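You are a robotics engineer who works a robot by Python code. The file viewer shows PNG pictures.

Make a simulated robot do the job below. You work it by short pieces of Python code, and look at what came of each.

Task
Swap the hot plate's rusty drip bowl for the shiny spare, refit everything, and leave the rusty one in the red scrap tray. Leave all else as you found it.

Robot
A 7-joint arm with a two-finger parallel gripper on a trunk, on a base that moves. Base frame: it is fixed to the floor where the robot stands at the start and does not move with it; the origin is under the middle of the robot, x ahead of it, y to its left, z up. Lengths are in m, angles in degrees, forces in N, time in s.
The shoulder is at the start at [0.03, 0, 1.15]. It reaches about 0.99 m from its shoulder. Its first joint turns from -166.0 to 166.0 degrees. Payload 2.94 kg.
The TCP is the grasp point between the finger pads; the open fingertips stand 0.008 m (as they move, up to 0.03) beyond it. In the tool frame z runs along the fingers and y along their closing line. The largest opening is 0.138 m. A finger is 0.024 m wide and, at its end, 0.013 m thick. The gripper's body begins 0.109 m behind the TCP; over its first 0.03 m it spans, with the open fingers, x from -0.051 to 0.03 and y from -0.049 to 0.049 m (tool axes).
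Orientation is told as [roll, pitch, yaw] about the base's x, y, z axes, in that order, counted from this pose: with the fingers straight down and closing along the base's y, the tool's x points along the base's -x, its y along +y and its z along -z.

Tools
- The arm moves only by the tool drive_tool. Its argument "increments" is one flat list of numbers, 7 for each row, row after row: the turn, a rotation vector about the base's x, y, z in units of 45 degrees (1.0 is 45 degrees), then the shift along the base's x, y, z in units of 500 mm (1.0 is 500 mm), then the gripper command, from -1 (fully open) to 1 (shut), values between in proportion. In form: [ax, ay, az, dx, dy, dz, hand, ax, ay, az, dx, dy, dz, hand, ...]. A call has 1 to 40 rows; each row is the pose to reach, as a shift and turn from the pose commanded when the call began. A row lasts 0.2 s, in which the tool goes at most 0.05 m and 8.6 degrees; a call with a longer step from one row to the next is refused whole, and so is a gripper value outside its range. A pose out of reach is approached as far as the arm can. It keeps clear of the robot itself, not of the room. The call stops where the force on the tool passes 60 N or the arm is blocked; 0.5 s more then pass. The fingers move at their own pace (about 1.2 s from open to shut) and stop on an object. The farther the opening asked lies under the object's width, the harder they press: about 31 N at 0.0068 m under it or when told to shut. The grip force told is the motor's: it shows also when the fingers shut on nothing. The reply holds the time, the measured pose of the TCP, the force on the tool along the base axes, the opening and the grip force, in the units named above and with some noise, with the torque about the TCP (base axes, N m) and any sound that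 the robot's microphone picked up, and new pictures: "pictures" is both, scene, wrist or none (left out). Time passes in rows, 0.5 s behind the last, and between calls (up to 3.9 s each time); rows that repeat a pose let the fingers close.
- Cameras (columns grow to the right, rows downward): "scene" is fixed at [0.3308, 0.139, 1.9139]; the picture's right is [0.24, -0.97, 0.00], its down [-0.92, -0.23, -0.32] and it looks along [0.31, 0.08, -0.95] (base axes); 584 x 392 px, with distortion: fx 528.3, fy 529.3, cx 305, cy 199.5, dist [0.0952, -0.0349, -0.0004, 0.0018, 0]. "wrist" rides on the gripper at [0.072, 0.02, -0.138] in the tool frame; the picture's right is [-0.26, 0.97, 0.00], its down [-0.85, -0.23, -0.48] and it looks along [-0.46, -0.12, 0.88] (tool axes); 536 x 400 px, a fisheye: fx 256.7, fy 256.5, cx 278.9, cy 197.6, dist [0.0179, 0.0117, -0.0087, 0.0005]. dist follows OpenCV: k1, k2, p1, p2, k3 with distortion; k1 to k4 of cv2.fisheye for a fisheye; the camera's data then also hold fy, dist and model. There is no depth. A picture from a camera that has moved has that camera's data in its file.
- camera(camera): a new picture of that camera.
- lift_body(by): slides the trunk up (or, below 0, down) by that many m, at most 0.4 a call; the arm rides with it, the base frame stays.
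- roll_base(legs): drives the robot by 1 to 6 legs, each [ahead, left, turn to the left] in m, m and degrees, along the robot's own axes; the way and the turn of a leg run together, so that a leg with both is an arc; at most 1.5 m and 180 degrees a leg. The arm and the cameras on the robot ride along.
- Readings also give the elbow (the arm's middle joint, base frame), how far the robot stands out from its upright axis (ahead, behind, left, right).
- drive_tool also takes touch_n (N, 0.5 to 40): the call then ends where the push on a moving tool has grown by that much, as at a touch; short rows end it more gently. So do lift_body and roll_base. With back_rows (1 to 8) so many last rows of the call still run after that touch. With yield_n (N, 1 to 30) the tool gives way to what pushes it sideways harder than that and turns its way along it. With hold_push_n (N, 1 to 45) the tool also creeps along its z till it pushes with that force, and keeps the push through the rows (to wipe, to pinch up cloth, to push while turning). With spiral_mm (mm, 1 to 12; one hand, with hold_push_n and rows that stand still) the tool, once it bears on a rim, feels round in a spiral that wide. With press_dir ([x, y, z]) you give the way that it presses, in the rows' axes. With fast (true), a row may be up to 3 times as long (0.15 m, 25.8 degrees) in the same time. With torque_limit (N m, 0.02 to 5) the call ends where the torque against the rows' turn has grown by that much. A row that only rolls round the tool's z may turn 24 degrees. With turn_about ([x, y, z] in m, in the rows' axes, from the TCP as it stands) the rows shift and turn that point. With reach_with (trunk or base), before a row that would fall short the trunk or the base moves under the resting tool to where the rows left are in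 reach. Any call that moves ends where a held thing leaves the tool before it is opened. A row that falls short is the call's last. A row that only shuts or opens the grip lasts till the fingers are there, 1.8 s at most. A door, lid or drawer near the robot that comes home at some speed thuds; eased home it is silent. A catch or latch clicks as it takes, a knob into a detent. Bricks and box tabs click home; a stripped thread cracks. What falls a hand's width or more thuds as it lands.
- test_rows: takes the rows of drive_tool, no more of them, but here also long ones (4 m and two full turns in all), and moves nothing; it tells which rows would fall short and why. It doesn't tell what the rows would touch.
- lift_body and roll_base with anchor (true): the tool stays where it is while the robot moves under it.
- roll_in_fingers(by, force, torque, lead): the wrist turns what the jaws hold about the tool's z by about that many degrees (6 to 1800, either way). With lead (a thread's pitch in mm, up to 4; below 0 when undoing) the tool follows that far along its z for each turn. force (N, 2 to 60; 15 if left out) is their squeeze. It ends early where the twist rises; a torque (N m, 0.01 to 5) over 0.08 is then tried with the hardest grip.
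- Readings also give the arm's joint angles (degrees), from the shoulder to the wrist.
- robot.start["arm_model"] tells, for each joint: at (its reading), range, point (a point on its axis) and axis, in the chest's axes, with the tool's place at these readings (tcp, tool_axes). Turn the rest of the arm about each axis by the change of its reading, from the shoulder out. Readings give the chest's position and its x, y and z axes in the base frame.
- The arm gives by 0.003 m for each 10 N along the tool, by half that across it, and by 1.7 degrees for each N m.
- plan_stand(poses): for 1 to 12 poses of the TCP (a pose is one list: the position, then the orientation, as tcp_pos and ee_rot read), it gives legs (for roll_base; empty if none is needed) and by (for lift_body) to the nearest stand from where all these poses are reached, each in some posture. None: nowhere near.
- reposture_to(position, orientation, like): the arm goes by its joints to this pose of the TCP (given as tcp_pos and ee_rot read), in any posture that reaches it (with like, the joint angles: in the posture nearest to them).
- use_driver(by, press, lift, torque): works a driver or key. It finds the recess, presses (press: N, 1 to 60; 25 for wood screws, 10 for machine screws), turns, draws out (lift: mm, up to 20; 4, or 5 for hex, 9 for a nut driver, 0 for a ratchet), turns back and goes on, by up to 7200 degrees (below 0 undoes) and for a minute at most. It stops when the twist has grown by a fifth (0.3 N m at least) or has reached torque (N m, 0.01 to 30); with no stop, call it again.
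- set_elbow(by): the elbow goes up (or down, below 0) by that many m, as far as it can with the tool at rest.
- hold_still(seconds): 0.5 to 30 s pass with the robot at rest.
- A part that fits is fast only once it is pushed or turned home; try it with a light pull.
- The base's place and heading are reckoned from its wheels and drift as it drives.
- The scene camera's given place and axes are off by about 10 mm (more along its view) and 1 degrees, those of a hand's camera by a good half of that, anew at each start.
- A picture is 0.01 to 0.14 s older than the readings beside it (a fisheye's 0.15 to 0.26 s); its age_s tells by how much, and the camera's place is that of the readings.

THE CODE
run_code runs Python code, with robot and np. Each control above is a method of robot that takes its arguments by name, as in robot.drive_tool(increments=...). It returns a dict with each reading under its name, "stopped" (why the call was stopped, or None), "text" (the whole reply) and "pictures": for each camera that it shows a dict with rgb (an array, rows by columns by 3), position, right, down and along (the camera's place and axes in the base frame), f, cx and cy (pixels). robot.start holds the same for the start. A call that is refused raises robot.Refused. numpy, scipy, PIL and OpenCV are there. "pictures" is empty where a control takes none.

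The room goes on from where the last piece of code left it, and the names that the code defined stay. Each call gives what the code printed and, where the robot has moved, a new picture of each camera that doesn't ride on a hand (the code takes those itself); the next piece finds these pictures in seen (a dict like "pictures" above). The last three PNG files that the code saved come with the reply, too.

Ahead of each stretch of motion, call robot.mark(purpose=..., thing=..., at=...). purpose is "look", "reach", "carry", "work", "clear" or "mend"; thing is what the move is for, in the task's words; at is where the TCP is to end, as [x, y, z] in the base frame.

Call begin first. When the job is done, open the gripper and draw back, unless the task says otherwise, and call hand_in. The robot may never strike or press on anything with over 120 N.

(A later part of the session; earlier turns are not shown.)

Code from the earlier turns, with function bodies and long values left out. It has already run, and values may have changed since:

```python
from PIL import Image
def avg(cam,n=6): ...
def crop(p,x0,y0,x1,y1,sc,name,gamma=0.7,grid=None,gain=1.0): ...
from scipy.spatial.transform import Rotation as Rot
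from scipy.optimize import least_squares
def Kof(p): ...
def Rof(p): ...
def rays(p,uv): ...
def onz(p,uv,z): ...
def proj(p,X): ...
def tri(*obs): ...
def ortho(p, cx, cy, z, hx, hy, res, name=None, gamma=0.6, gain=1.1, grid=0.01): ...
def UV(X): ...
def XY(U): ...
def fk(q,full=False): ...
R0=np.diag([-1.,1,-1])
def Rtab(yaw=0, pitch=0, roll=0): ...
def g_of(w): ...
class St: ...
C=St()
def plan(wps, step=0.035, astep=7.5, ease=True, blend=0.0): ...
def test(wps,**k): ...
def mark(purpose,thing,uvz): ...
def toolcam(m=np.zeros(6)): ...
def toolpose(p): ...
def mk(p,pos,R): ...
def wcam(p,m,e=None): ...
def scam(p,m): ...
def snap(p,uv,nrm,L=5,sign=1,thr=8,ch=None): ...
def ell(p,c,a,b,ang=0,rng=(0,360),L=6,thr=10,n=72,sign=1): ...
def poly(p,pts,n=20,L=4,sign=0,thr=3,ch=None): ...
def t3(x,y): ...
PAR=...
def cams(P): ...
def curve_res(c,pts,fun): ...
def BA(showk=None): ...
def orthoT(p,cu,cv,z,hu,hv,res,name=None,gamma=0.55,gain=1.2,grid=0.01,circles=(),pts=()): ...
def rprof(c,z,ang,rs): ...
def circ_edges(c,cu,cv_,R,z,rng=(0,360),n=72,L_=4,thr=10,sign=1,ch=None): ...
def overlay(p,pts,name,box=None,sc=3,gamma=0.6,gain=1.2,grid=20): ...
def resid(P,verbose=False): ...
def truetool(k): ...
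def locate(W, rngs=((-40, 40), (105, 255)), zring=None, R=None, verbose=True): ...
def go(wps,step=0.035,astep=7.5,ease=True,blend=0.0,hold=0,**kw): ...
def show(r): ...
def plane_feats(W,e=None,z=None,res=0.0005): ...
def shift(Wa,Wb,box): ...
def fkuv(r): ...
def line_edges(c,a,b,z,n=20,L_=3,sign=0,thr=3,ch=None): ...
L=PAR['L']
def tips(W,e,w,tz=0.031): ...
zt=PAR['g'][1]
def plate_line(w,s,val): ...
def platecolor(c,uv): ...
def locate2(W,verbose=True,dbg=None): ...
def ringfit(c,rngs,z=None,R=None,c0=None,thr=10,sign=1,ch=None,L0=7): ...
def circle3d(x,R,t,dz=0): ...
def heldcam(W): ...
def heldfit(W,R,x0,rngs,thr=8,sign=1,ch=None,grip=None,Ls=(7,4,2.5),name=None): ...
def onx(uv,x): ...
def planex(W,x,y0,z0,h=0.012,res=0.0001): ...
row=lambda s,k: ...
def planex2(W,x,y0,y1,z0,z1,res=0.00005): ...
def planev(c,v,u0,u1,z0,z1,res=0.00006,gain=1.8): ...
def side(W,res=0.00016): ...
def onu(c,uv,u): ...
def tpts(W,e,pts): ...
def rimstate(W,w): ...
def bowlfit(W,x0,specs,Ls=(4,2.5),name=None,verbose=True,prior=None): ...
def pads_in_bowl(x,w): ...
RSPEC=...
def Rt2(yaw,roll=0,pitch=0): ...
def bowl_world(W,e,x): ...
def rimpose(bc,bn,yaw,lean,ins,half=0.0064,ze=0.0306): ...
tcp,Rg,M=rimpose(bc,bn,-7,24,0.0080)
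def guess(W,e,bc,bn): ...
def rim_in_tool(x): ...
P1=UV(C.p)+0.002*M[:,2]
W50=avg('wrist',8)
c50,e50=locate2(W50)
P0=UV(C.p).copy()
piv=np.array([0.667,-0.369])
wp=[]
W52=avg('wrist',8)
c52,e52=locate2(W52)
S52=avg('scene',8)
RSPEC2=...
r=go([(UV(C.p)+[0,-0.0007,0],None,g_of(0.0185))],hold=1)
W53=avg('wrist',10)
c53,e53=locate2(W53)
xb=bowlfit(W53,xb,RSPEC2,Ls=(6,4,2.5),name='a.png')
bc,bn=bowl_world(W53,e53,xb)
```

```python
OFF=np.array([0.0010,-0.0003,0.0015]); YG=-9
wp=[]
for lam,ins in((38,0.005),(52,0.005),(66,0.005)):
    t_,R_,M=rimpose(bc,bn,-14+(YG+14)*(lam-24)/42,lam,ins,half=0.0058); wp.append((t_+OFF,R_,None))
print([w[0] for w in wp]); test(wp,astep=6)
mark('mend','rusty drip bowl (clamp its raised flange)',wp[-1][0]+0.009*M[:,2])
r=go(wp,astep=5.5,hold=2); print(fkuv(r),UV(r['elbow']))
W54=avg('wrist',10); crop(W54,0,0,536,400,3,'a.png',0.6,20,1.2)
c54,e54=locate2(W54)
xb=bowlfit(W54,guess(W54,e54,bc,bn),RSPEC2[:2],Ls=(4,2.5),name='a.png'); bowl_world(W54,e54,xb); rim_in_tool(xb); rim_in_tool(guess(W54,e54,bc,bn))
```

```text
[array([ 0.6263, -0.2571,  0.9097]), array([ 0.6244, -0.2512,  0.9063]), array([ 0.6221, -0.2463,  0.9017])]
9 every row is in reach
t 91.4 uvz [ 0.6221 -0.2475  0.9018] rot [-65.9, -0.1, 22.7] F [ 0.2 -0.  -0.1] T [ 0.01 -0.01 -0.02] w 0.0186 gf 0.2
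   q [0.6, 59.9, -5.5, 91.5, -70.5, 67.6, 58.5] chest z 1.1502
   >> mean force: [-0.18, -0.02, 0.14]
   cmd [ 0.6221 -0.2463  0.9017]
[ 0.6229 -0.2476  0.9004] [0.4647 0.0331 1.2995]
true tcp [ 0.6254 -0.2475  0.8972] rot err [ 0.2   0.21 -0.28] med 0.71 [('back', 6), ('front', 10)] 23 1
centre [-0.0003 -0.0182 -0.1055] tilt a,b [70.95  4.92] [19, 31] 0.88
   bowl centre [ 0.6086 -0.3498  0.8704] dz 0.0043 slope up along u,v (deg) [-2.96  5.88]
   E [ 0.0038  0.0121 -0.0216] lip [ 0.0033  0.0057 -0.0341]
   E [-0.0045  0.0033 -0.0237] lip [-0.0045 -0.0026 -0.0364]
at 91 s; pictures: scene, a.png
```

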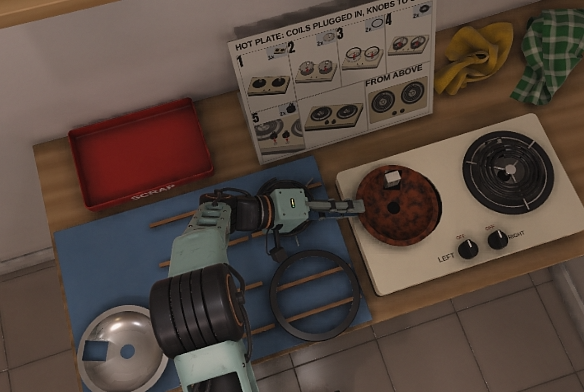

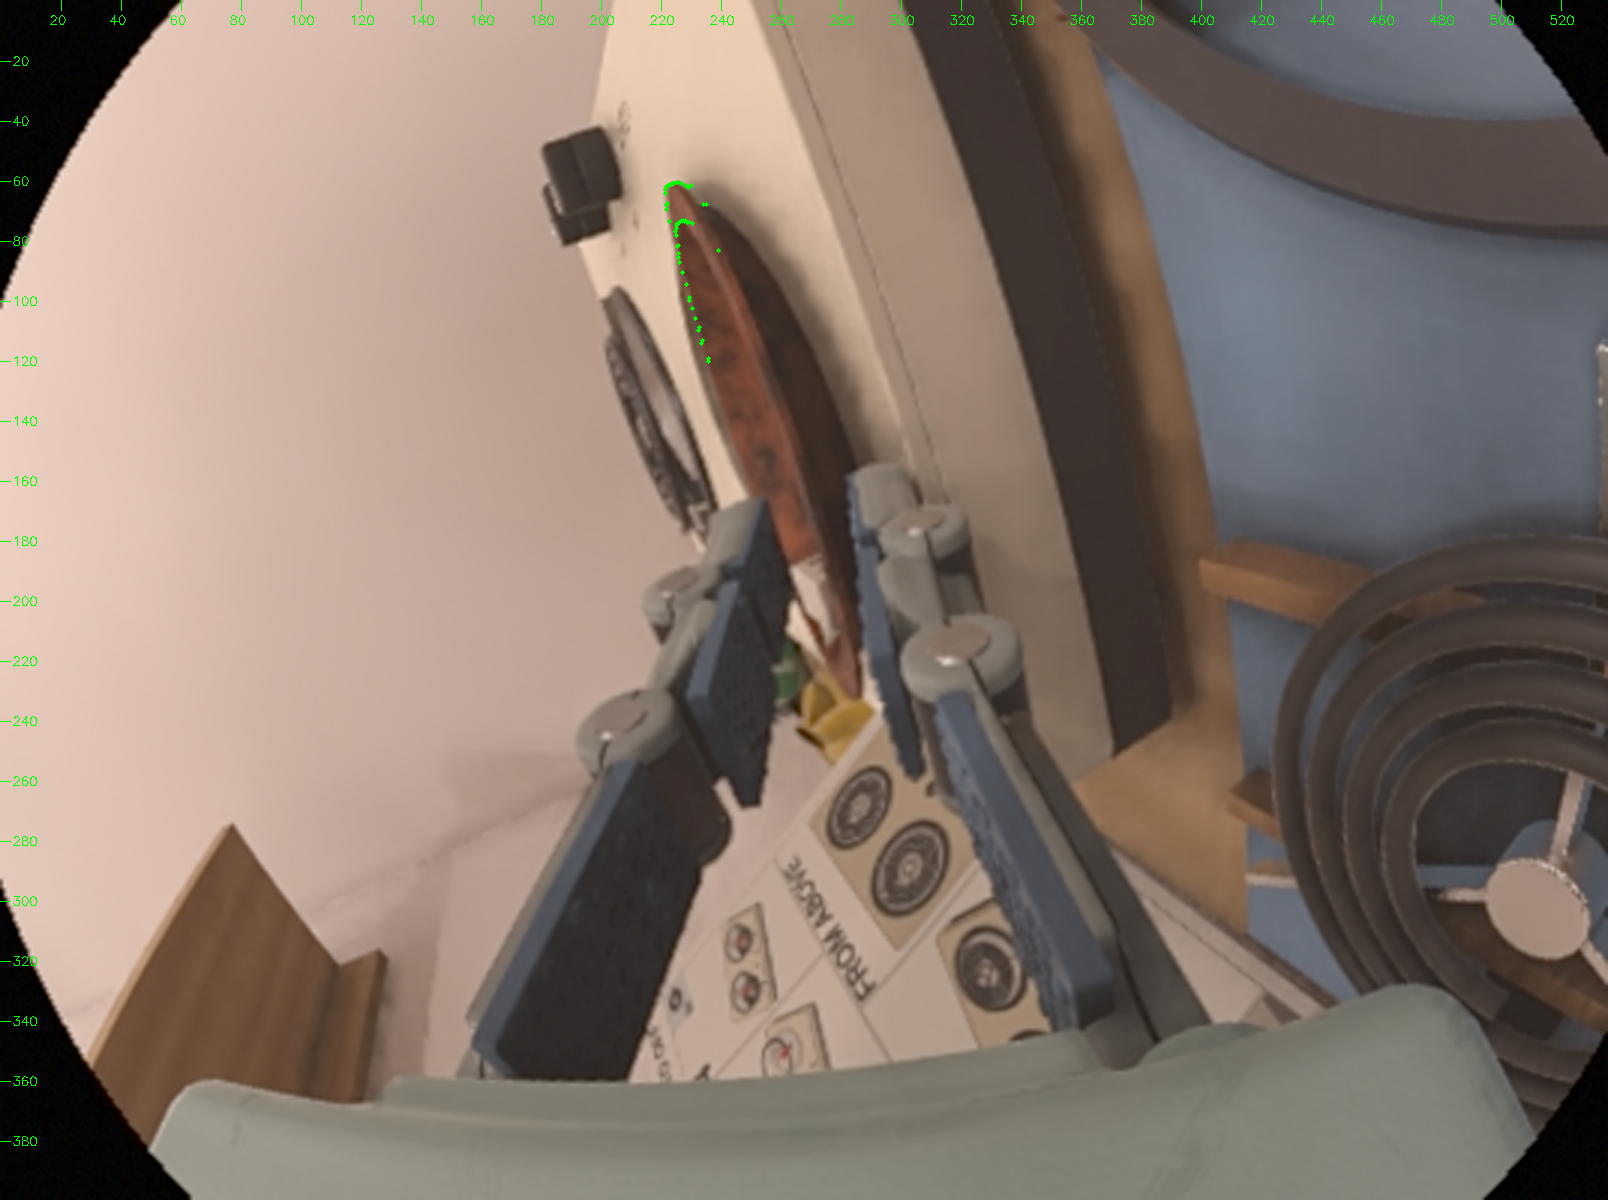

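```python
hc=heldcam(W54); g0=guess(W54,np.r_[XY(fkuv(r)+[-0.0011,0.001,0])-toolpose(W54)[0],0,0,0],bc,bn); rim_in_tool(g0)
tt=np.radians(np.arange(0,360,4.))
overlay(W54,proj(hc,circle3d(g0,0.0893,tt)),'a.png',(200,50,320,245),7,0.6,1.5,10)
S54=avg('scene',8); cS=scam(S54,PAR['s'])
def wcircle(bc,bn,R,tt,dz=0):
    e1=np.cross([0,1,0],bn); e1/=np.linalg.norm(e1); e2=np.cross(bn,e1); return XY(bc+dz*bn+R*(np.outer(np.cos(tt),e1)+np.outer(np.sin(tt),e2)))
overlay(S54,np.vstack([proj(cS,wcircle(bc,bn,0.0893,tt)),proj(cS,wcircle(bc,bn,0.014,tt[::5],-0.0245))]),'b.png',(335,155,455,255),9,0.6,1.2,10)
```

```text
E [-0.0012  0.0062 -0.0253] lip [-0.0012  0.0003 -0.0381]
at 91 s; pictures: a.png, b.png
```

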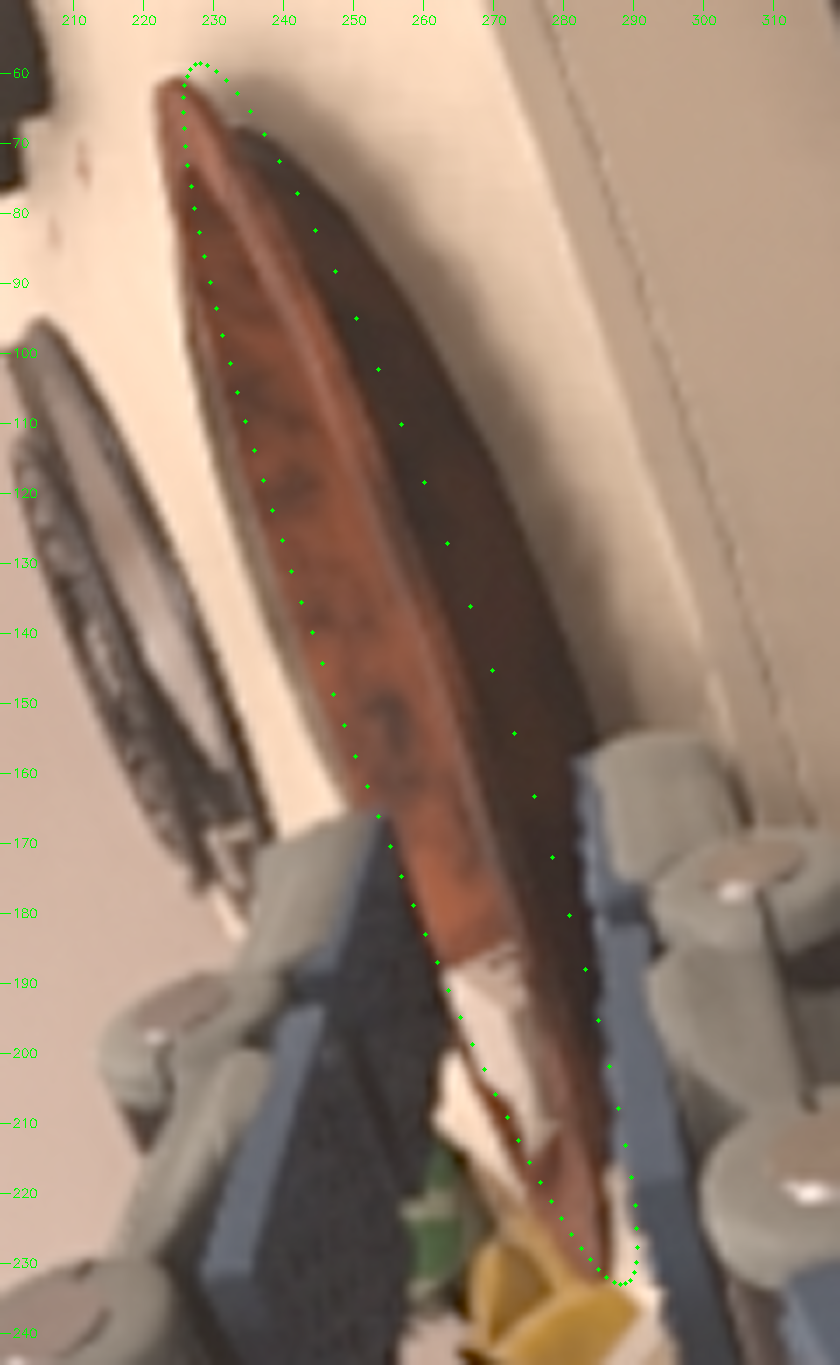

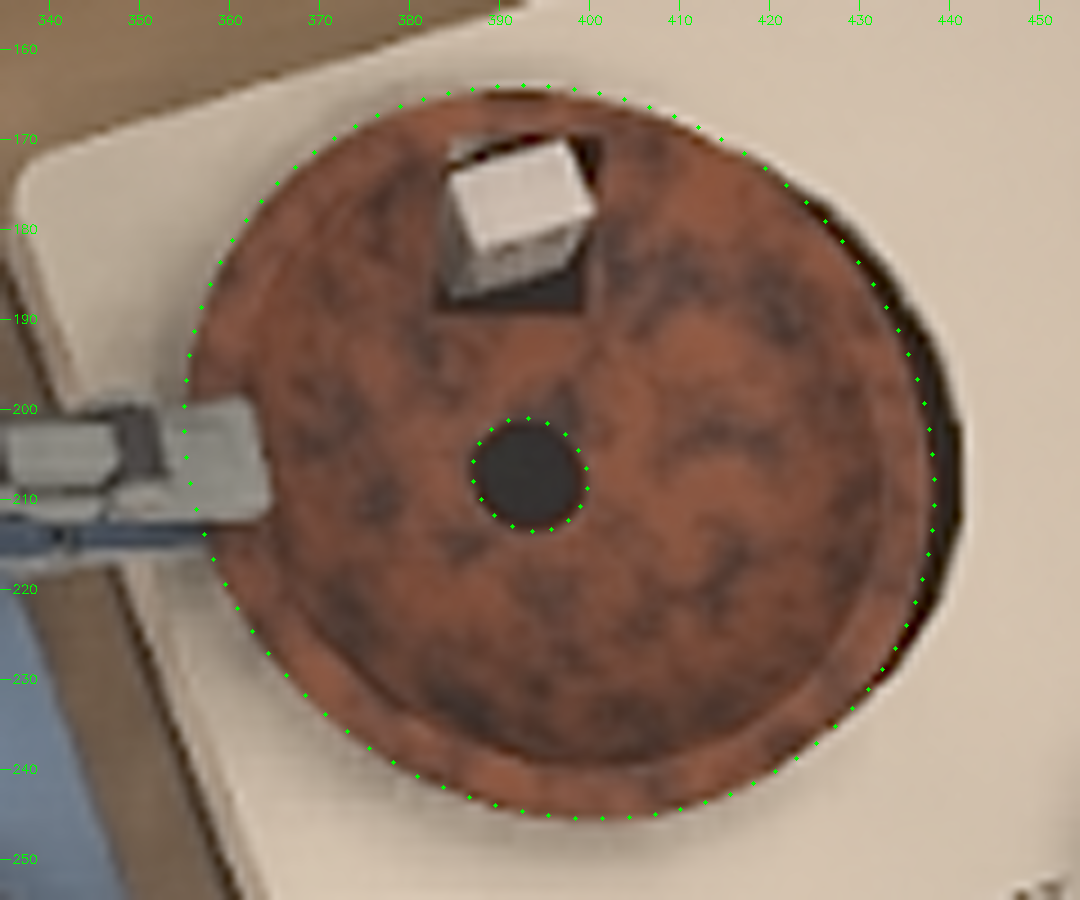

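```python
from scipy.spatial import cKDTree
def manfit(W,g,sets,rot=0.003):
    hc=heldcam(W); T=np.radians(np.arange(0,360,0.1))
    def res(d):
        o=[d[3:]/rot*0.5]
        for R,dz,q in sets: o.append(cKDTree(proj(hc,circle3d(g+d,R,T,dz))).query(np.array(q,float))[0])
        return np.concatenate(o)
    s=least_squares(res,[0,-0.004,0,0,0],x_scale=0.001,diff_step=None,method='trf'); print('res',s.fun.round(1)); return g+s.x
top=[(224,60.5),(221.8,65),(243,95),(251,117),(259,140),(266.5,162),(272,180),(233,110),(238,130),(245,152),(283.5,232.3)]
bot=[(233.5,71),(246,95),(254,117),(263,140),(269.5,162),(275.5,182),(281,203),(286.5,226)]
xb=manfit(W54,g0,[(0.0893,0.0003,top),(0.0893,-0.0014,bot)]); print(xb[:3],np.degrees(xb[3:])); E,Lp=rim_in_tool(xb)
```

```text
res [ 1.2 -0.4  0.1  0.   0.5  0.2  0.6  0.5  0.6  1.3  0.2  0.3  0.   0.3  0.8  0.1  0.6  0.2  0.3  0.5  0.7]
[-0.0011 -0.0254 -0.1131] [73.6634 -0.2815]
   E [-0.0014  0.0008 -0.0277] lip [-0.0013 -0.0049 -0.0405]
at 91 s; pictures: none, as the robot has not moved
```

```python
P0=UV(C.p).copy(); P1=P0-0.0030*M[:,1]+0.001*M[:,0]
mark('reach','rusty drip bowl',P1+0.0115*M[:,2])
r=go([(P1+0.003*M[:,2],None,g_of(0.0118)),(P1+0.0115*M[:,2],None,None)],step=0.004,touch_n=4,hold=1)
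print(fkuv(r)); W55=avg('wrist',10)
g1=xb+[0.001,0.003,0.0115,0,0]; rim_in_tool(g1)
overlay(W55,proj(heldcam(W55),circle3d(g1,0.0893,tt)),'a.png',(200,50,320,255),7,0.6,1.5,10)
```

```text
t 92.8 uvz [ 0.6203 -0.2577  0.8983] rot [-65.9, -0.1, 22.7] F [-0.1  1.  -0.2] T [ 0.02 -0.04  0.01] w 0.0117 gf 0.3
   q [1.3, 60.0, -6.1, 91.8, -71.2, 66.5, 58.6] chest z 1.1502
   cmd [ 0.6193 -0.2578  0.8997]
[ 0.6206 -0.2579  0.8986]
   E [-0.0004  0.0038 -0.0162] lip [-0.0003 -0.0019 -0.029 ]
at 93 s; pictures: scene, a.png
```

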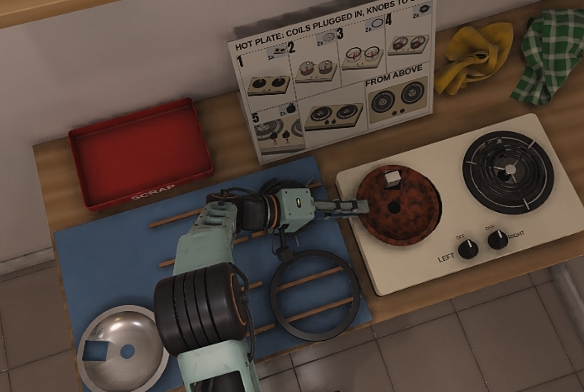

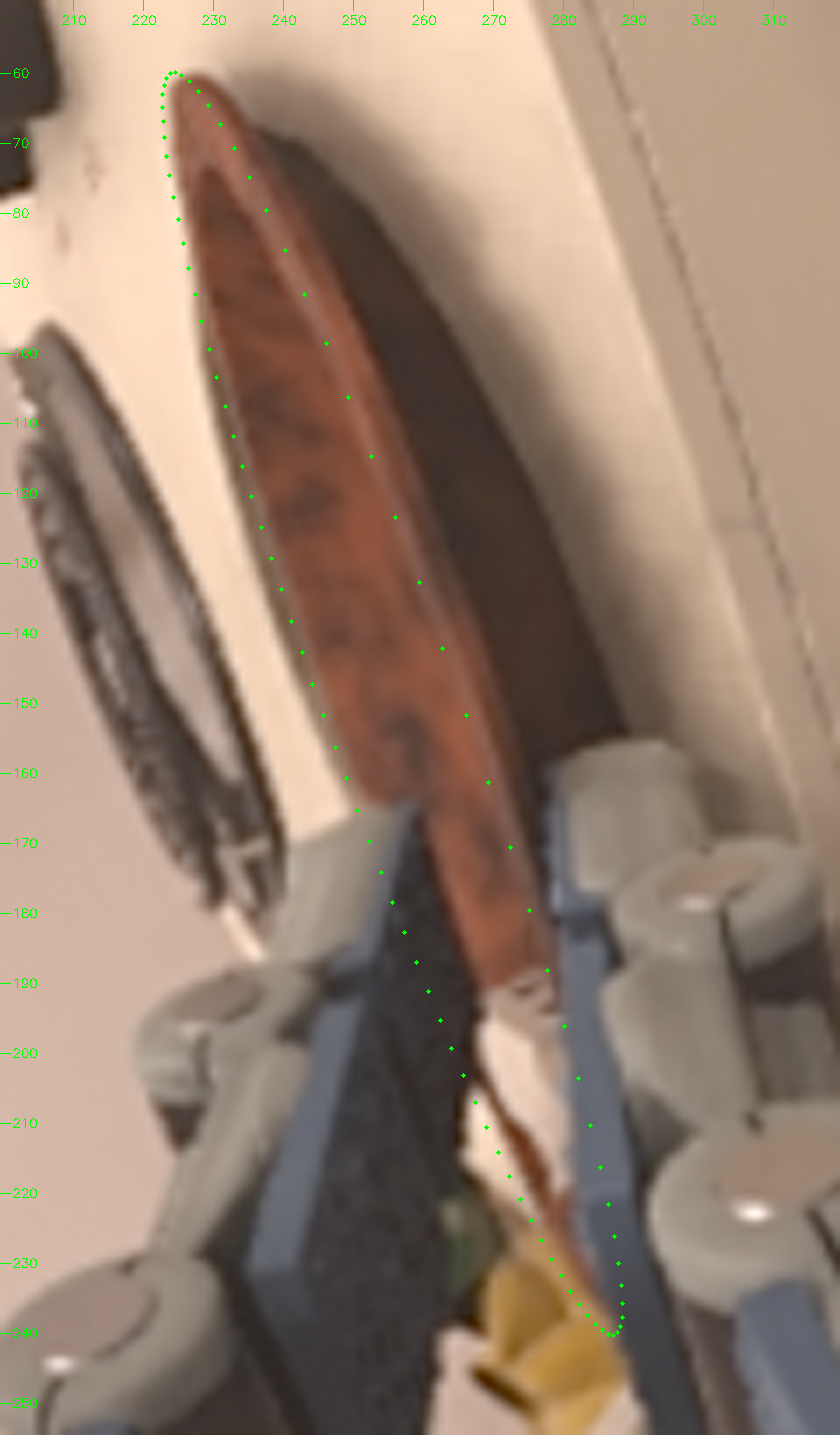

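```python
W=avg('wrist',6); S=avg('scene',6)
crop(W,0,0,536,400,2,'w.png',0.7,40,1.1)
crop(S,0,0,584,392,2,'s.png',0.7,40,1.1)
print(UV(C.p),C.g,bc,bn)
```

```text
[ 0.6193 -0.2578  0.8997] 0.8289855072463768 [ 0.604  -0.3544  0.8742] [-0.0244 -0.1252  0.9918]
at 93 s; pictures: w.png, s.png
```

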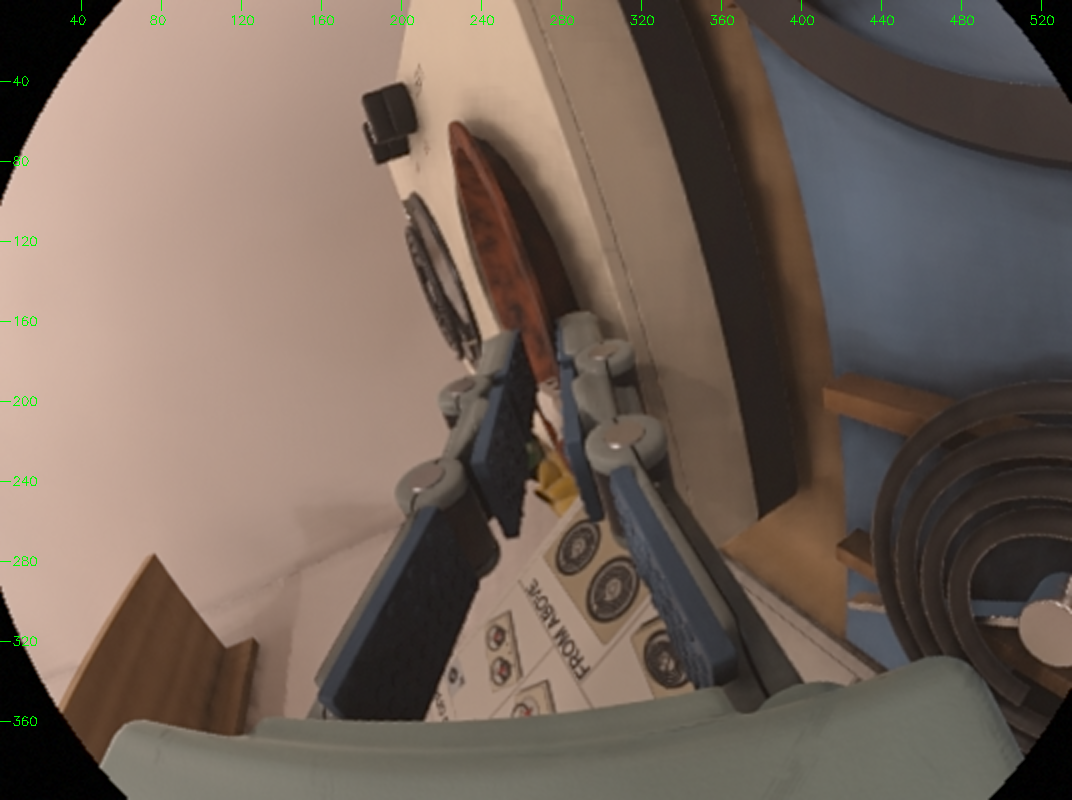

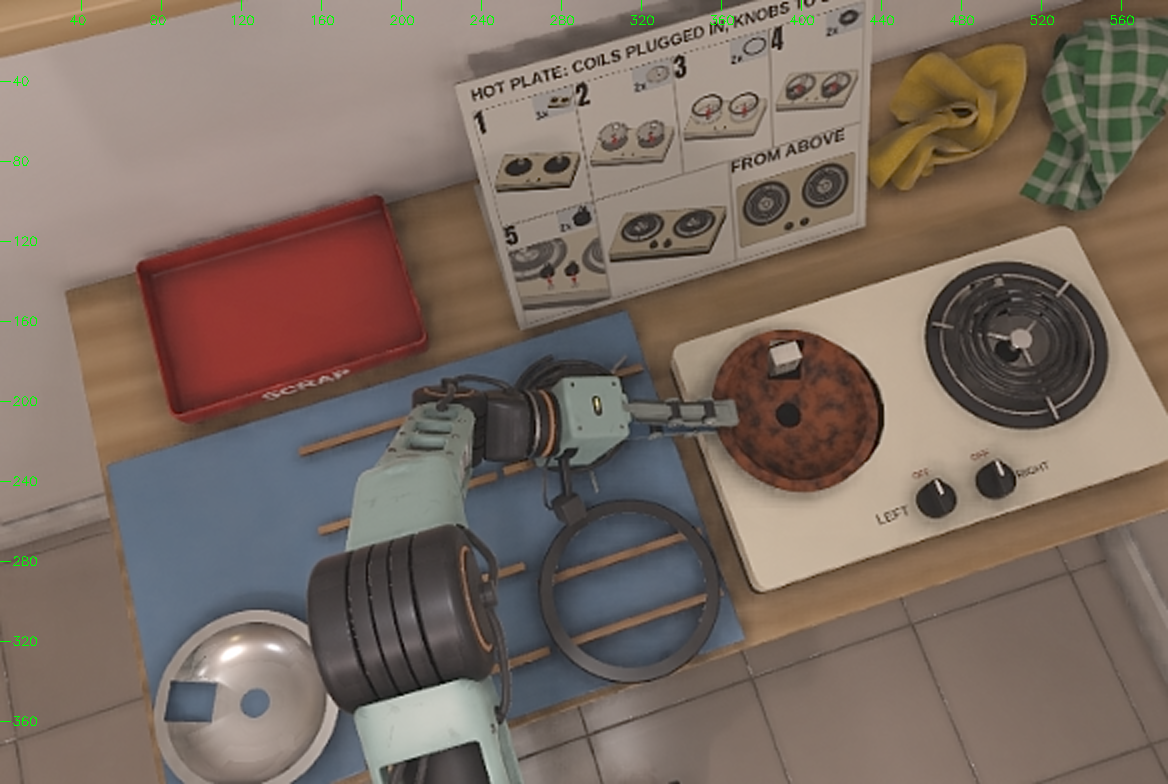

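```python
W50=W
mark('reach','rusty drip bowl',UV(C.p)+0.0015*M[:,2])
print(M)
p=UV(C.p)+0.0015*M[:,2]
r=go([(p,None,1.0)],hold=4)
W51=avg('wrist',6)
a=crop(W50,200,40,340,270,5,'a.png',0.6,20,1.2); b=crop(W51,200,40,340,270,5,'b.png',0.6,20,1.2)
Image.fromarray(np.hstack([a,b])).save('w.png')
import os; os.remove('a.png'); os.remove('b.png')
```

```text
[[-0.9877  0.0636 -0.1429]
 [ 0.1564  0.4017 -0.9023]
 [ 0.     -0.9135 -0.4067]]
t 93.9 uvz [ 0.6188 -0.2609  0.8984] rot [-66.1, -0.3, 22.6] F [-0.4  1.5  1. ] T [-0.15 -0.06  0.01] w 0.0054 gf 29.8
   q [1.3, 60.1, -6.3, 91.9, -71.4, 66.5, 59.0] chest z 1.1502
   >> mean force: [-1.58, 1.46, 0.58]
   cmd [ 0.619  -0.2591  0.8991]
at 94 s; pictures: scene, w.png
```

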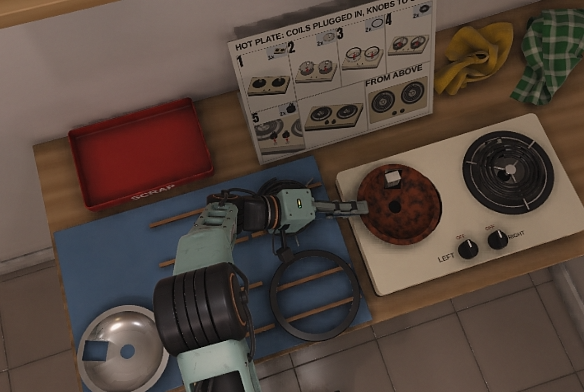

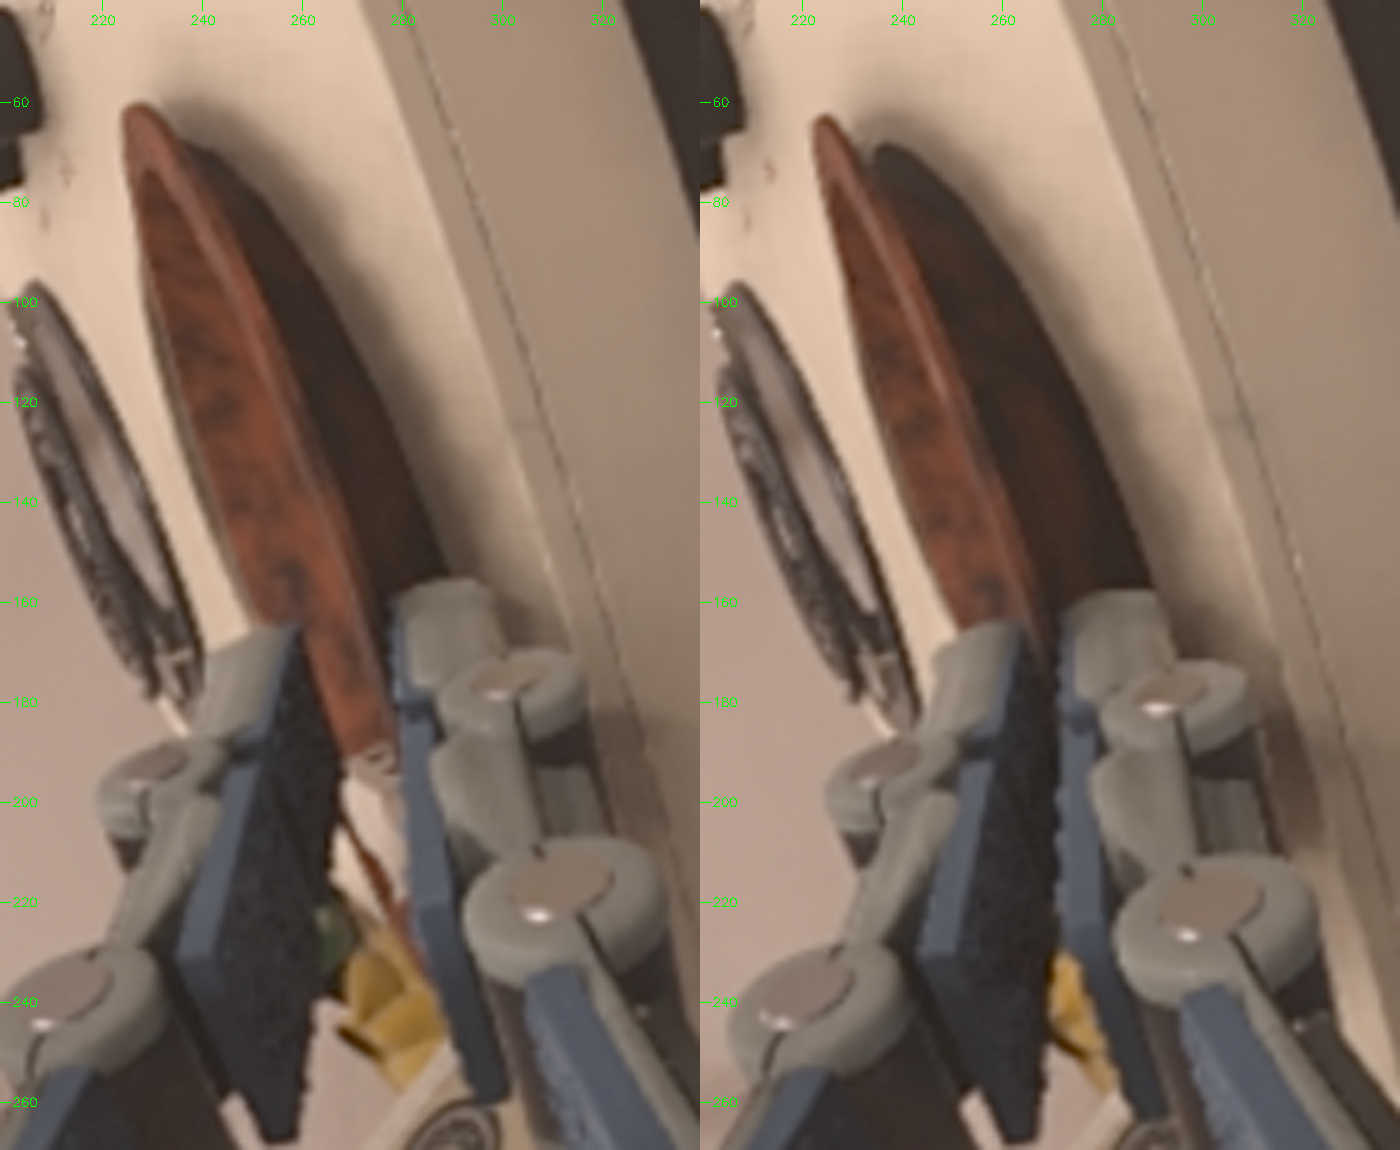

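```python
def toolM(R): return UV((R.as_matrix()@R0).T).T
def about(Ept,Enew,Rn):
    # TCP position such that the tool-fixed point now at Ept comes to Enew with orientation Rn
    loc=toolM(C.R).T@(np.array(Ept)-UV(C.p)); return np.array(Enew)-toolM(Rn)@loc
E0=UV(C.p)+0.022*M[:,2]; print(E0)
R1=Rt2(-9,-72); R2=Rt2(-9,-78)
p1=about(E0,E0+[0,-0.003,0.018],R1); p2=about(E0,E0+[0,-0.004,0.05],R2)
print(p1,p2)
test([(p1,R1,None),(p2,R2,None)],step=0.008)
mark('carry','rusty drip bowl',p2)
r=go([(p1,R1,None),(p2,R2,None)],step=0.008,hold=2,touch_n=15)
W52=avg('wrist',6); S=avg('scene',4)
crop(W52,0,0,536,400,2,'w.png',0.7,40,1.1)
crop(S,260,130,500,300,4,'s.png',0.7,20,1.1)
```

```text
[ 0.6159 -0.279   0.8902]
[ 0.6192 -0.2613  0.915 ] [ 0.6193 -0.2617  0.9448]
7 every row is in reach
t 96.4 uvz [ 0.619  -0.2631  0.9441] rot [-78.0, 0.0, 22.7] F [-0.9  0.4 -1.2] T [0.1  0.01 0.02] w 0.0048 gf 29.8
   q [-3.4, 61.8, -10.7, 91.0, -73.4, 74.6, 60.5] chest z 1.1502
   >> mean force: [-0.24, 0.12, -1.34]
   cmd [ 0.6193 -0.2617  0.9448]
at 96 s; pictures: scene, w.png, s.png
```

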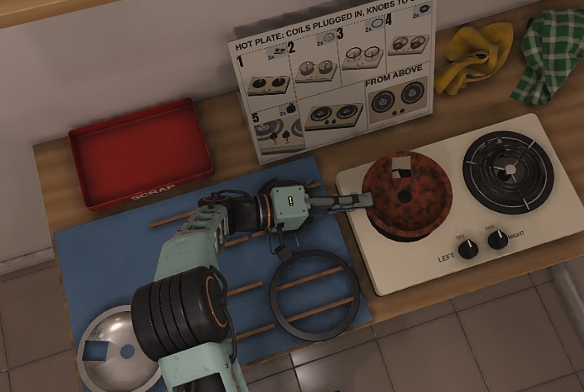

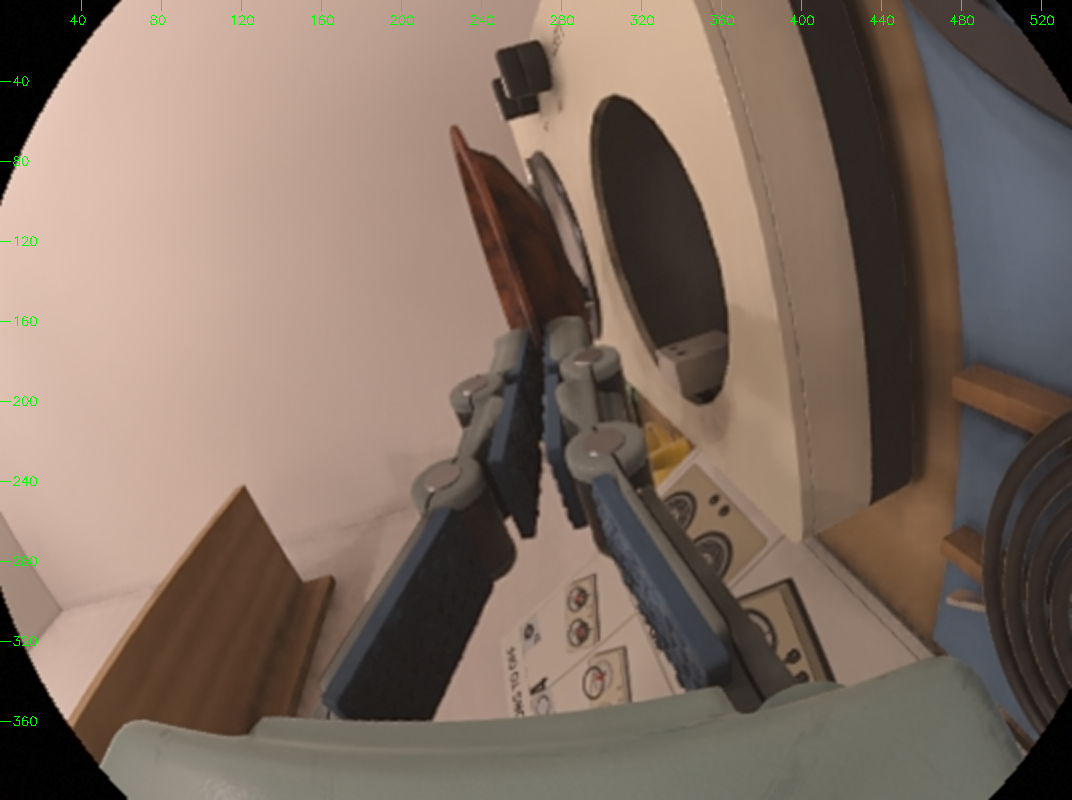

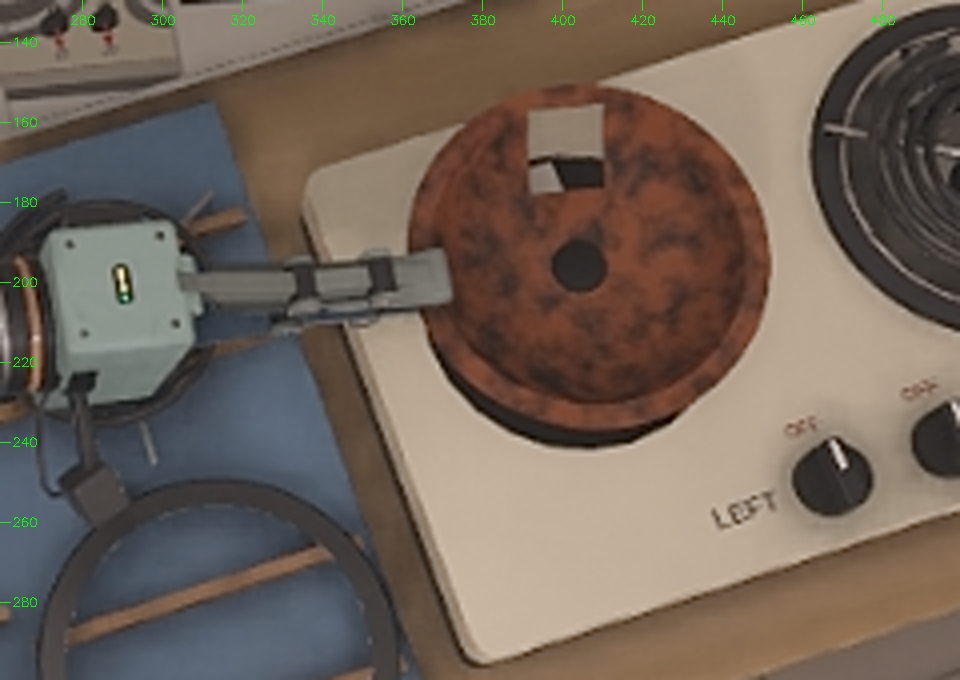

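```python
crop(W52,200,40,320,190,7,'w.png',0.6,10,1.2)
crop(S,50,80,230,225,6,'s.png',0.6,10,1.2)
```

```text
at 96 s; pictures: w.png, s.png
```

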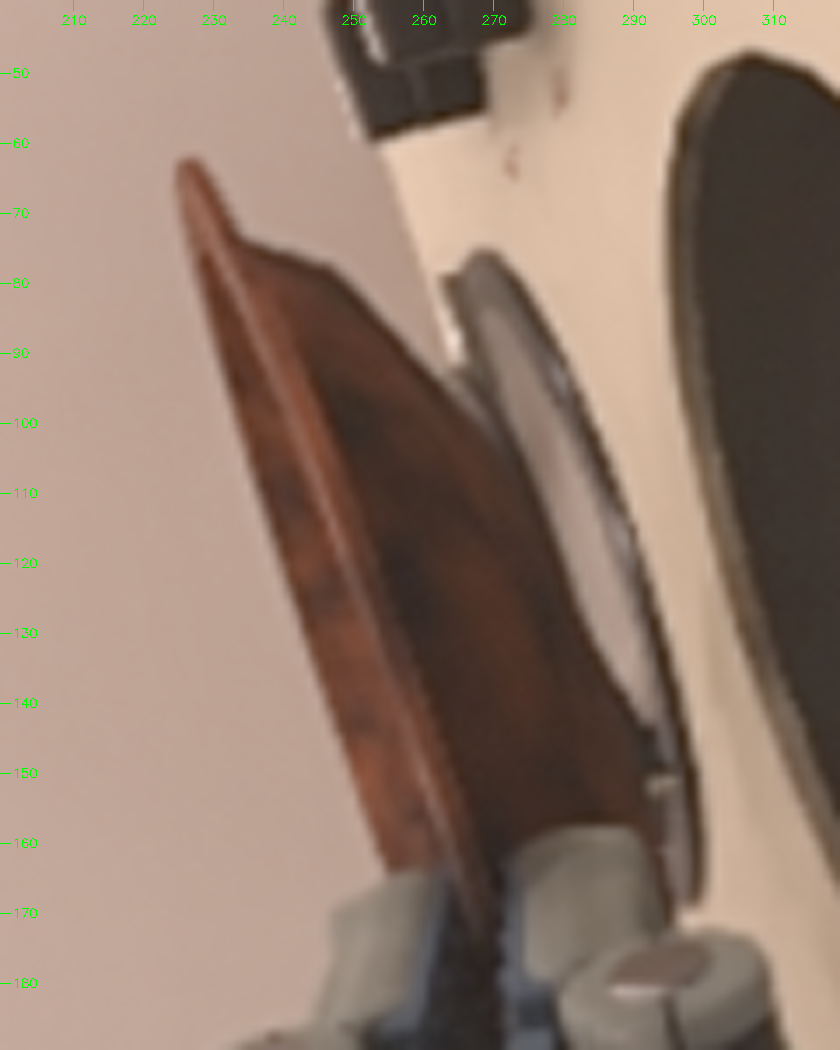

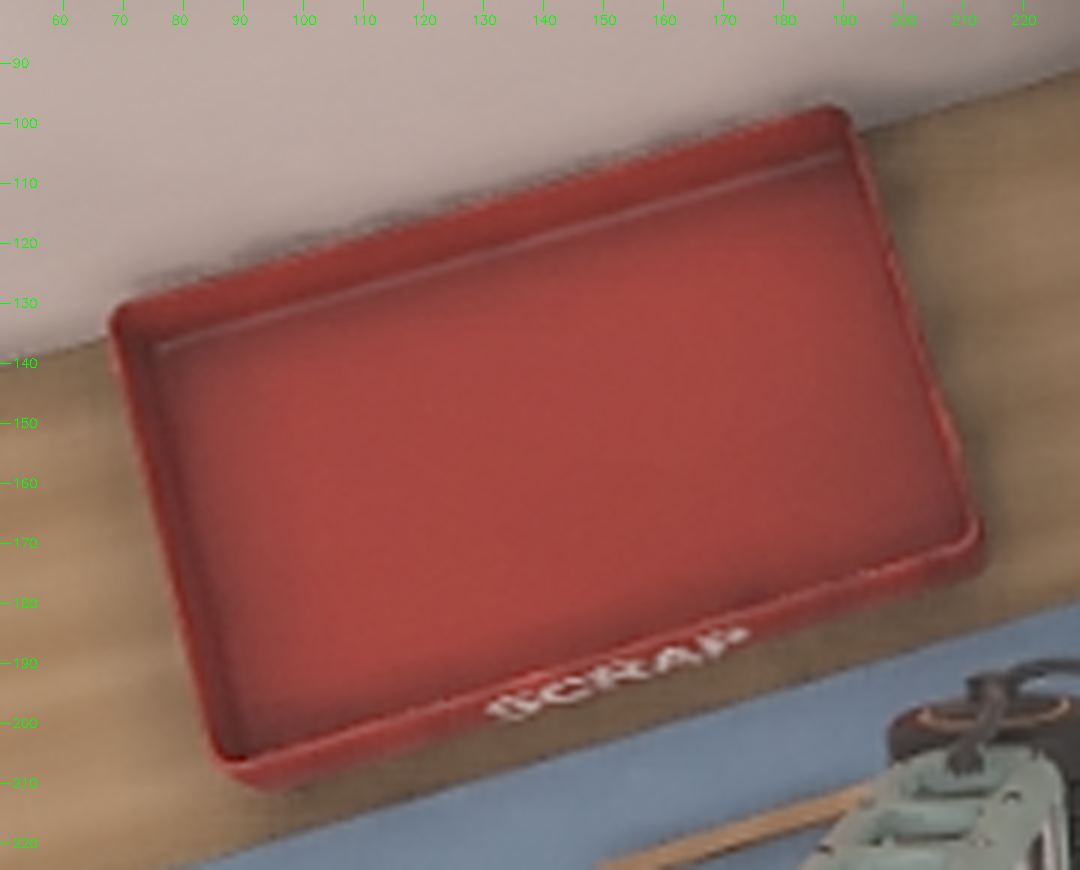

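```python
g=np.array([0,-0.010,-0.108,np.radians(82),0])
outer=[(254.5,163),(249,147),(243,128),(236,106),(230,85),(226,72),(224.4,65),(226.3,62.2),(228.5,64.5),(232,73),(237.5,86),(243.5,101),(250,119),(256,136),(262,153),(267,167)]
x=manfit(W52,g,[(0.0893,0,outer)],rot=1.0); print(x[:3],np.degrees(x[3:]))
XR=x
hc=heldcam(W52); T=np.radians(np.arange(0,360,3.))
overlay(W52,np.vstack([proj(hc,circle3d(x,0.0893,T)),proj(hc,circle3d(x,0.042,T,-0.0245)),proj(hc,circle3d(x,0.072,T,-0.012))]),'w.png',box=(200,40,320,190),sc=7)
rim_in_tool(x)
c,n=bowl_world(W52,np.zeros(6),x)
sc_=scam(S,PAR['s'])
# tray
top=[(67.5,131.5),(190.3,96.3),(212.7,169),(85.3,208.3)]
for z in (0.825,0.83,0.835,0.84):
    print(z,UV(onz(sc_,top,z)).round(4).tolist())
print('bottom front',UV(onz(sc_,[(95,211.5),(212,175)],0.80)))
print('bottom back inner',UV(onz(sc_,[(76,137.7),(189,105.3)],0.804)))
orthoT(sc_,0.9,0.13,0.833,0.13,0.18,0.0004,'s.png',grid=0.02)
# scene view of the held bowl
Rb=Rot.align_vectors([n],[[0,0,1]])[0].as_matrix()
P=c+np.c_[0.0893*np.cos(T),0.0893*np.sin(T),0*T]@Rb.T
overlay(S,proj(sc_,XY(P)),'s2.png',box=(330,130,480,270),sc=6)
```

```text
res [0.  0.  0.3 0.2 0.2 0.3 0.5 0.2 0.3 0.3 0.4 0.1 0.1 0.1 0.1 0.1 0.  0.3]
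[-0.0008 -0.0195 -0.1154] [82.5483  3.0262]
   E [ 0.002  -0.0069 -0.0271] lip [ 0.0016 -0.0105 -0.0406]
   bowl centre [ 0.5998 -0.3773  0.9386] dz 0.0724 slope up along u,v (deg) [-1.04  4.81]
0.825 [[1.0074, 0.2736, 0.825], [1.0097, -0.008, 0.825], [0.8206, -0.008, 0.825], [0.8186, 0.2739, 0.825]]
0.83 [[1.0045, 0.2721, 0.83], [1.0068, -0.0082, 0.83], [0.8186, -0.0082, 0.83], [0.8166, 0.2724, 0.83]]
0.835 [[1.0016, 0.2707, 0.835], [1.0038, -0.0085, 0.835], [0.8165, -0.0084, 0.835], [0.8145, 0.2709, 0.835]]
0.84 [[0.9987, 0.2692, 0.84], [1.0009, -0.0087, 0.84], [0.8144, -0.0086, 0.84], [0.8124, 0.2694, 0.84]]
bottom front [[ 0.8152  0.2632  0.8   ]
 [ 0.8175 -0.0014  0.8   ]]
bottom back inner [[0.9988 0.2652 0.804 ]
 [1.0003 0.002  0.804 ]]
at 96 s; pictures: w.png, s.png, s2.png
```

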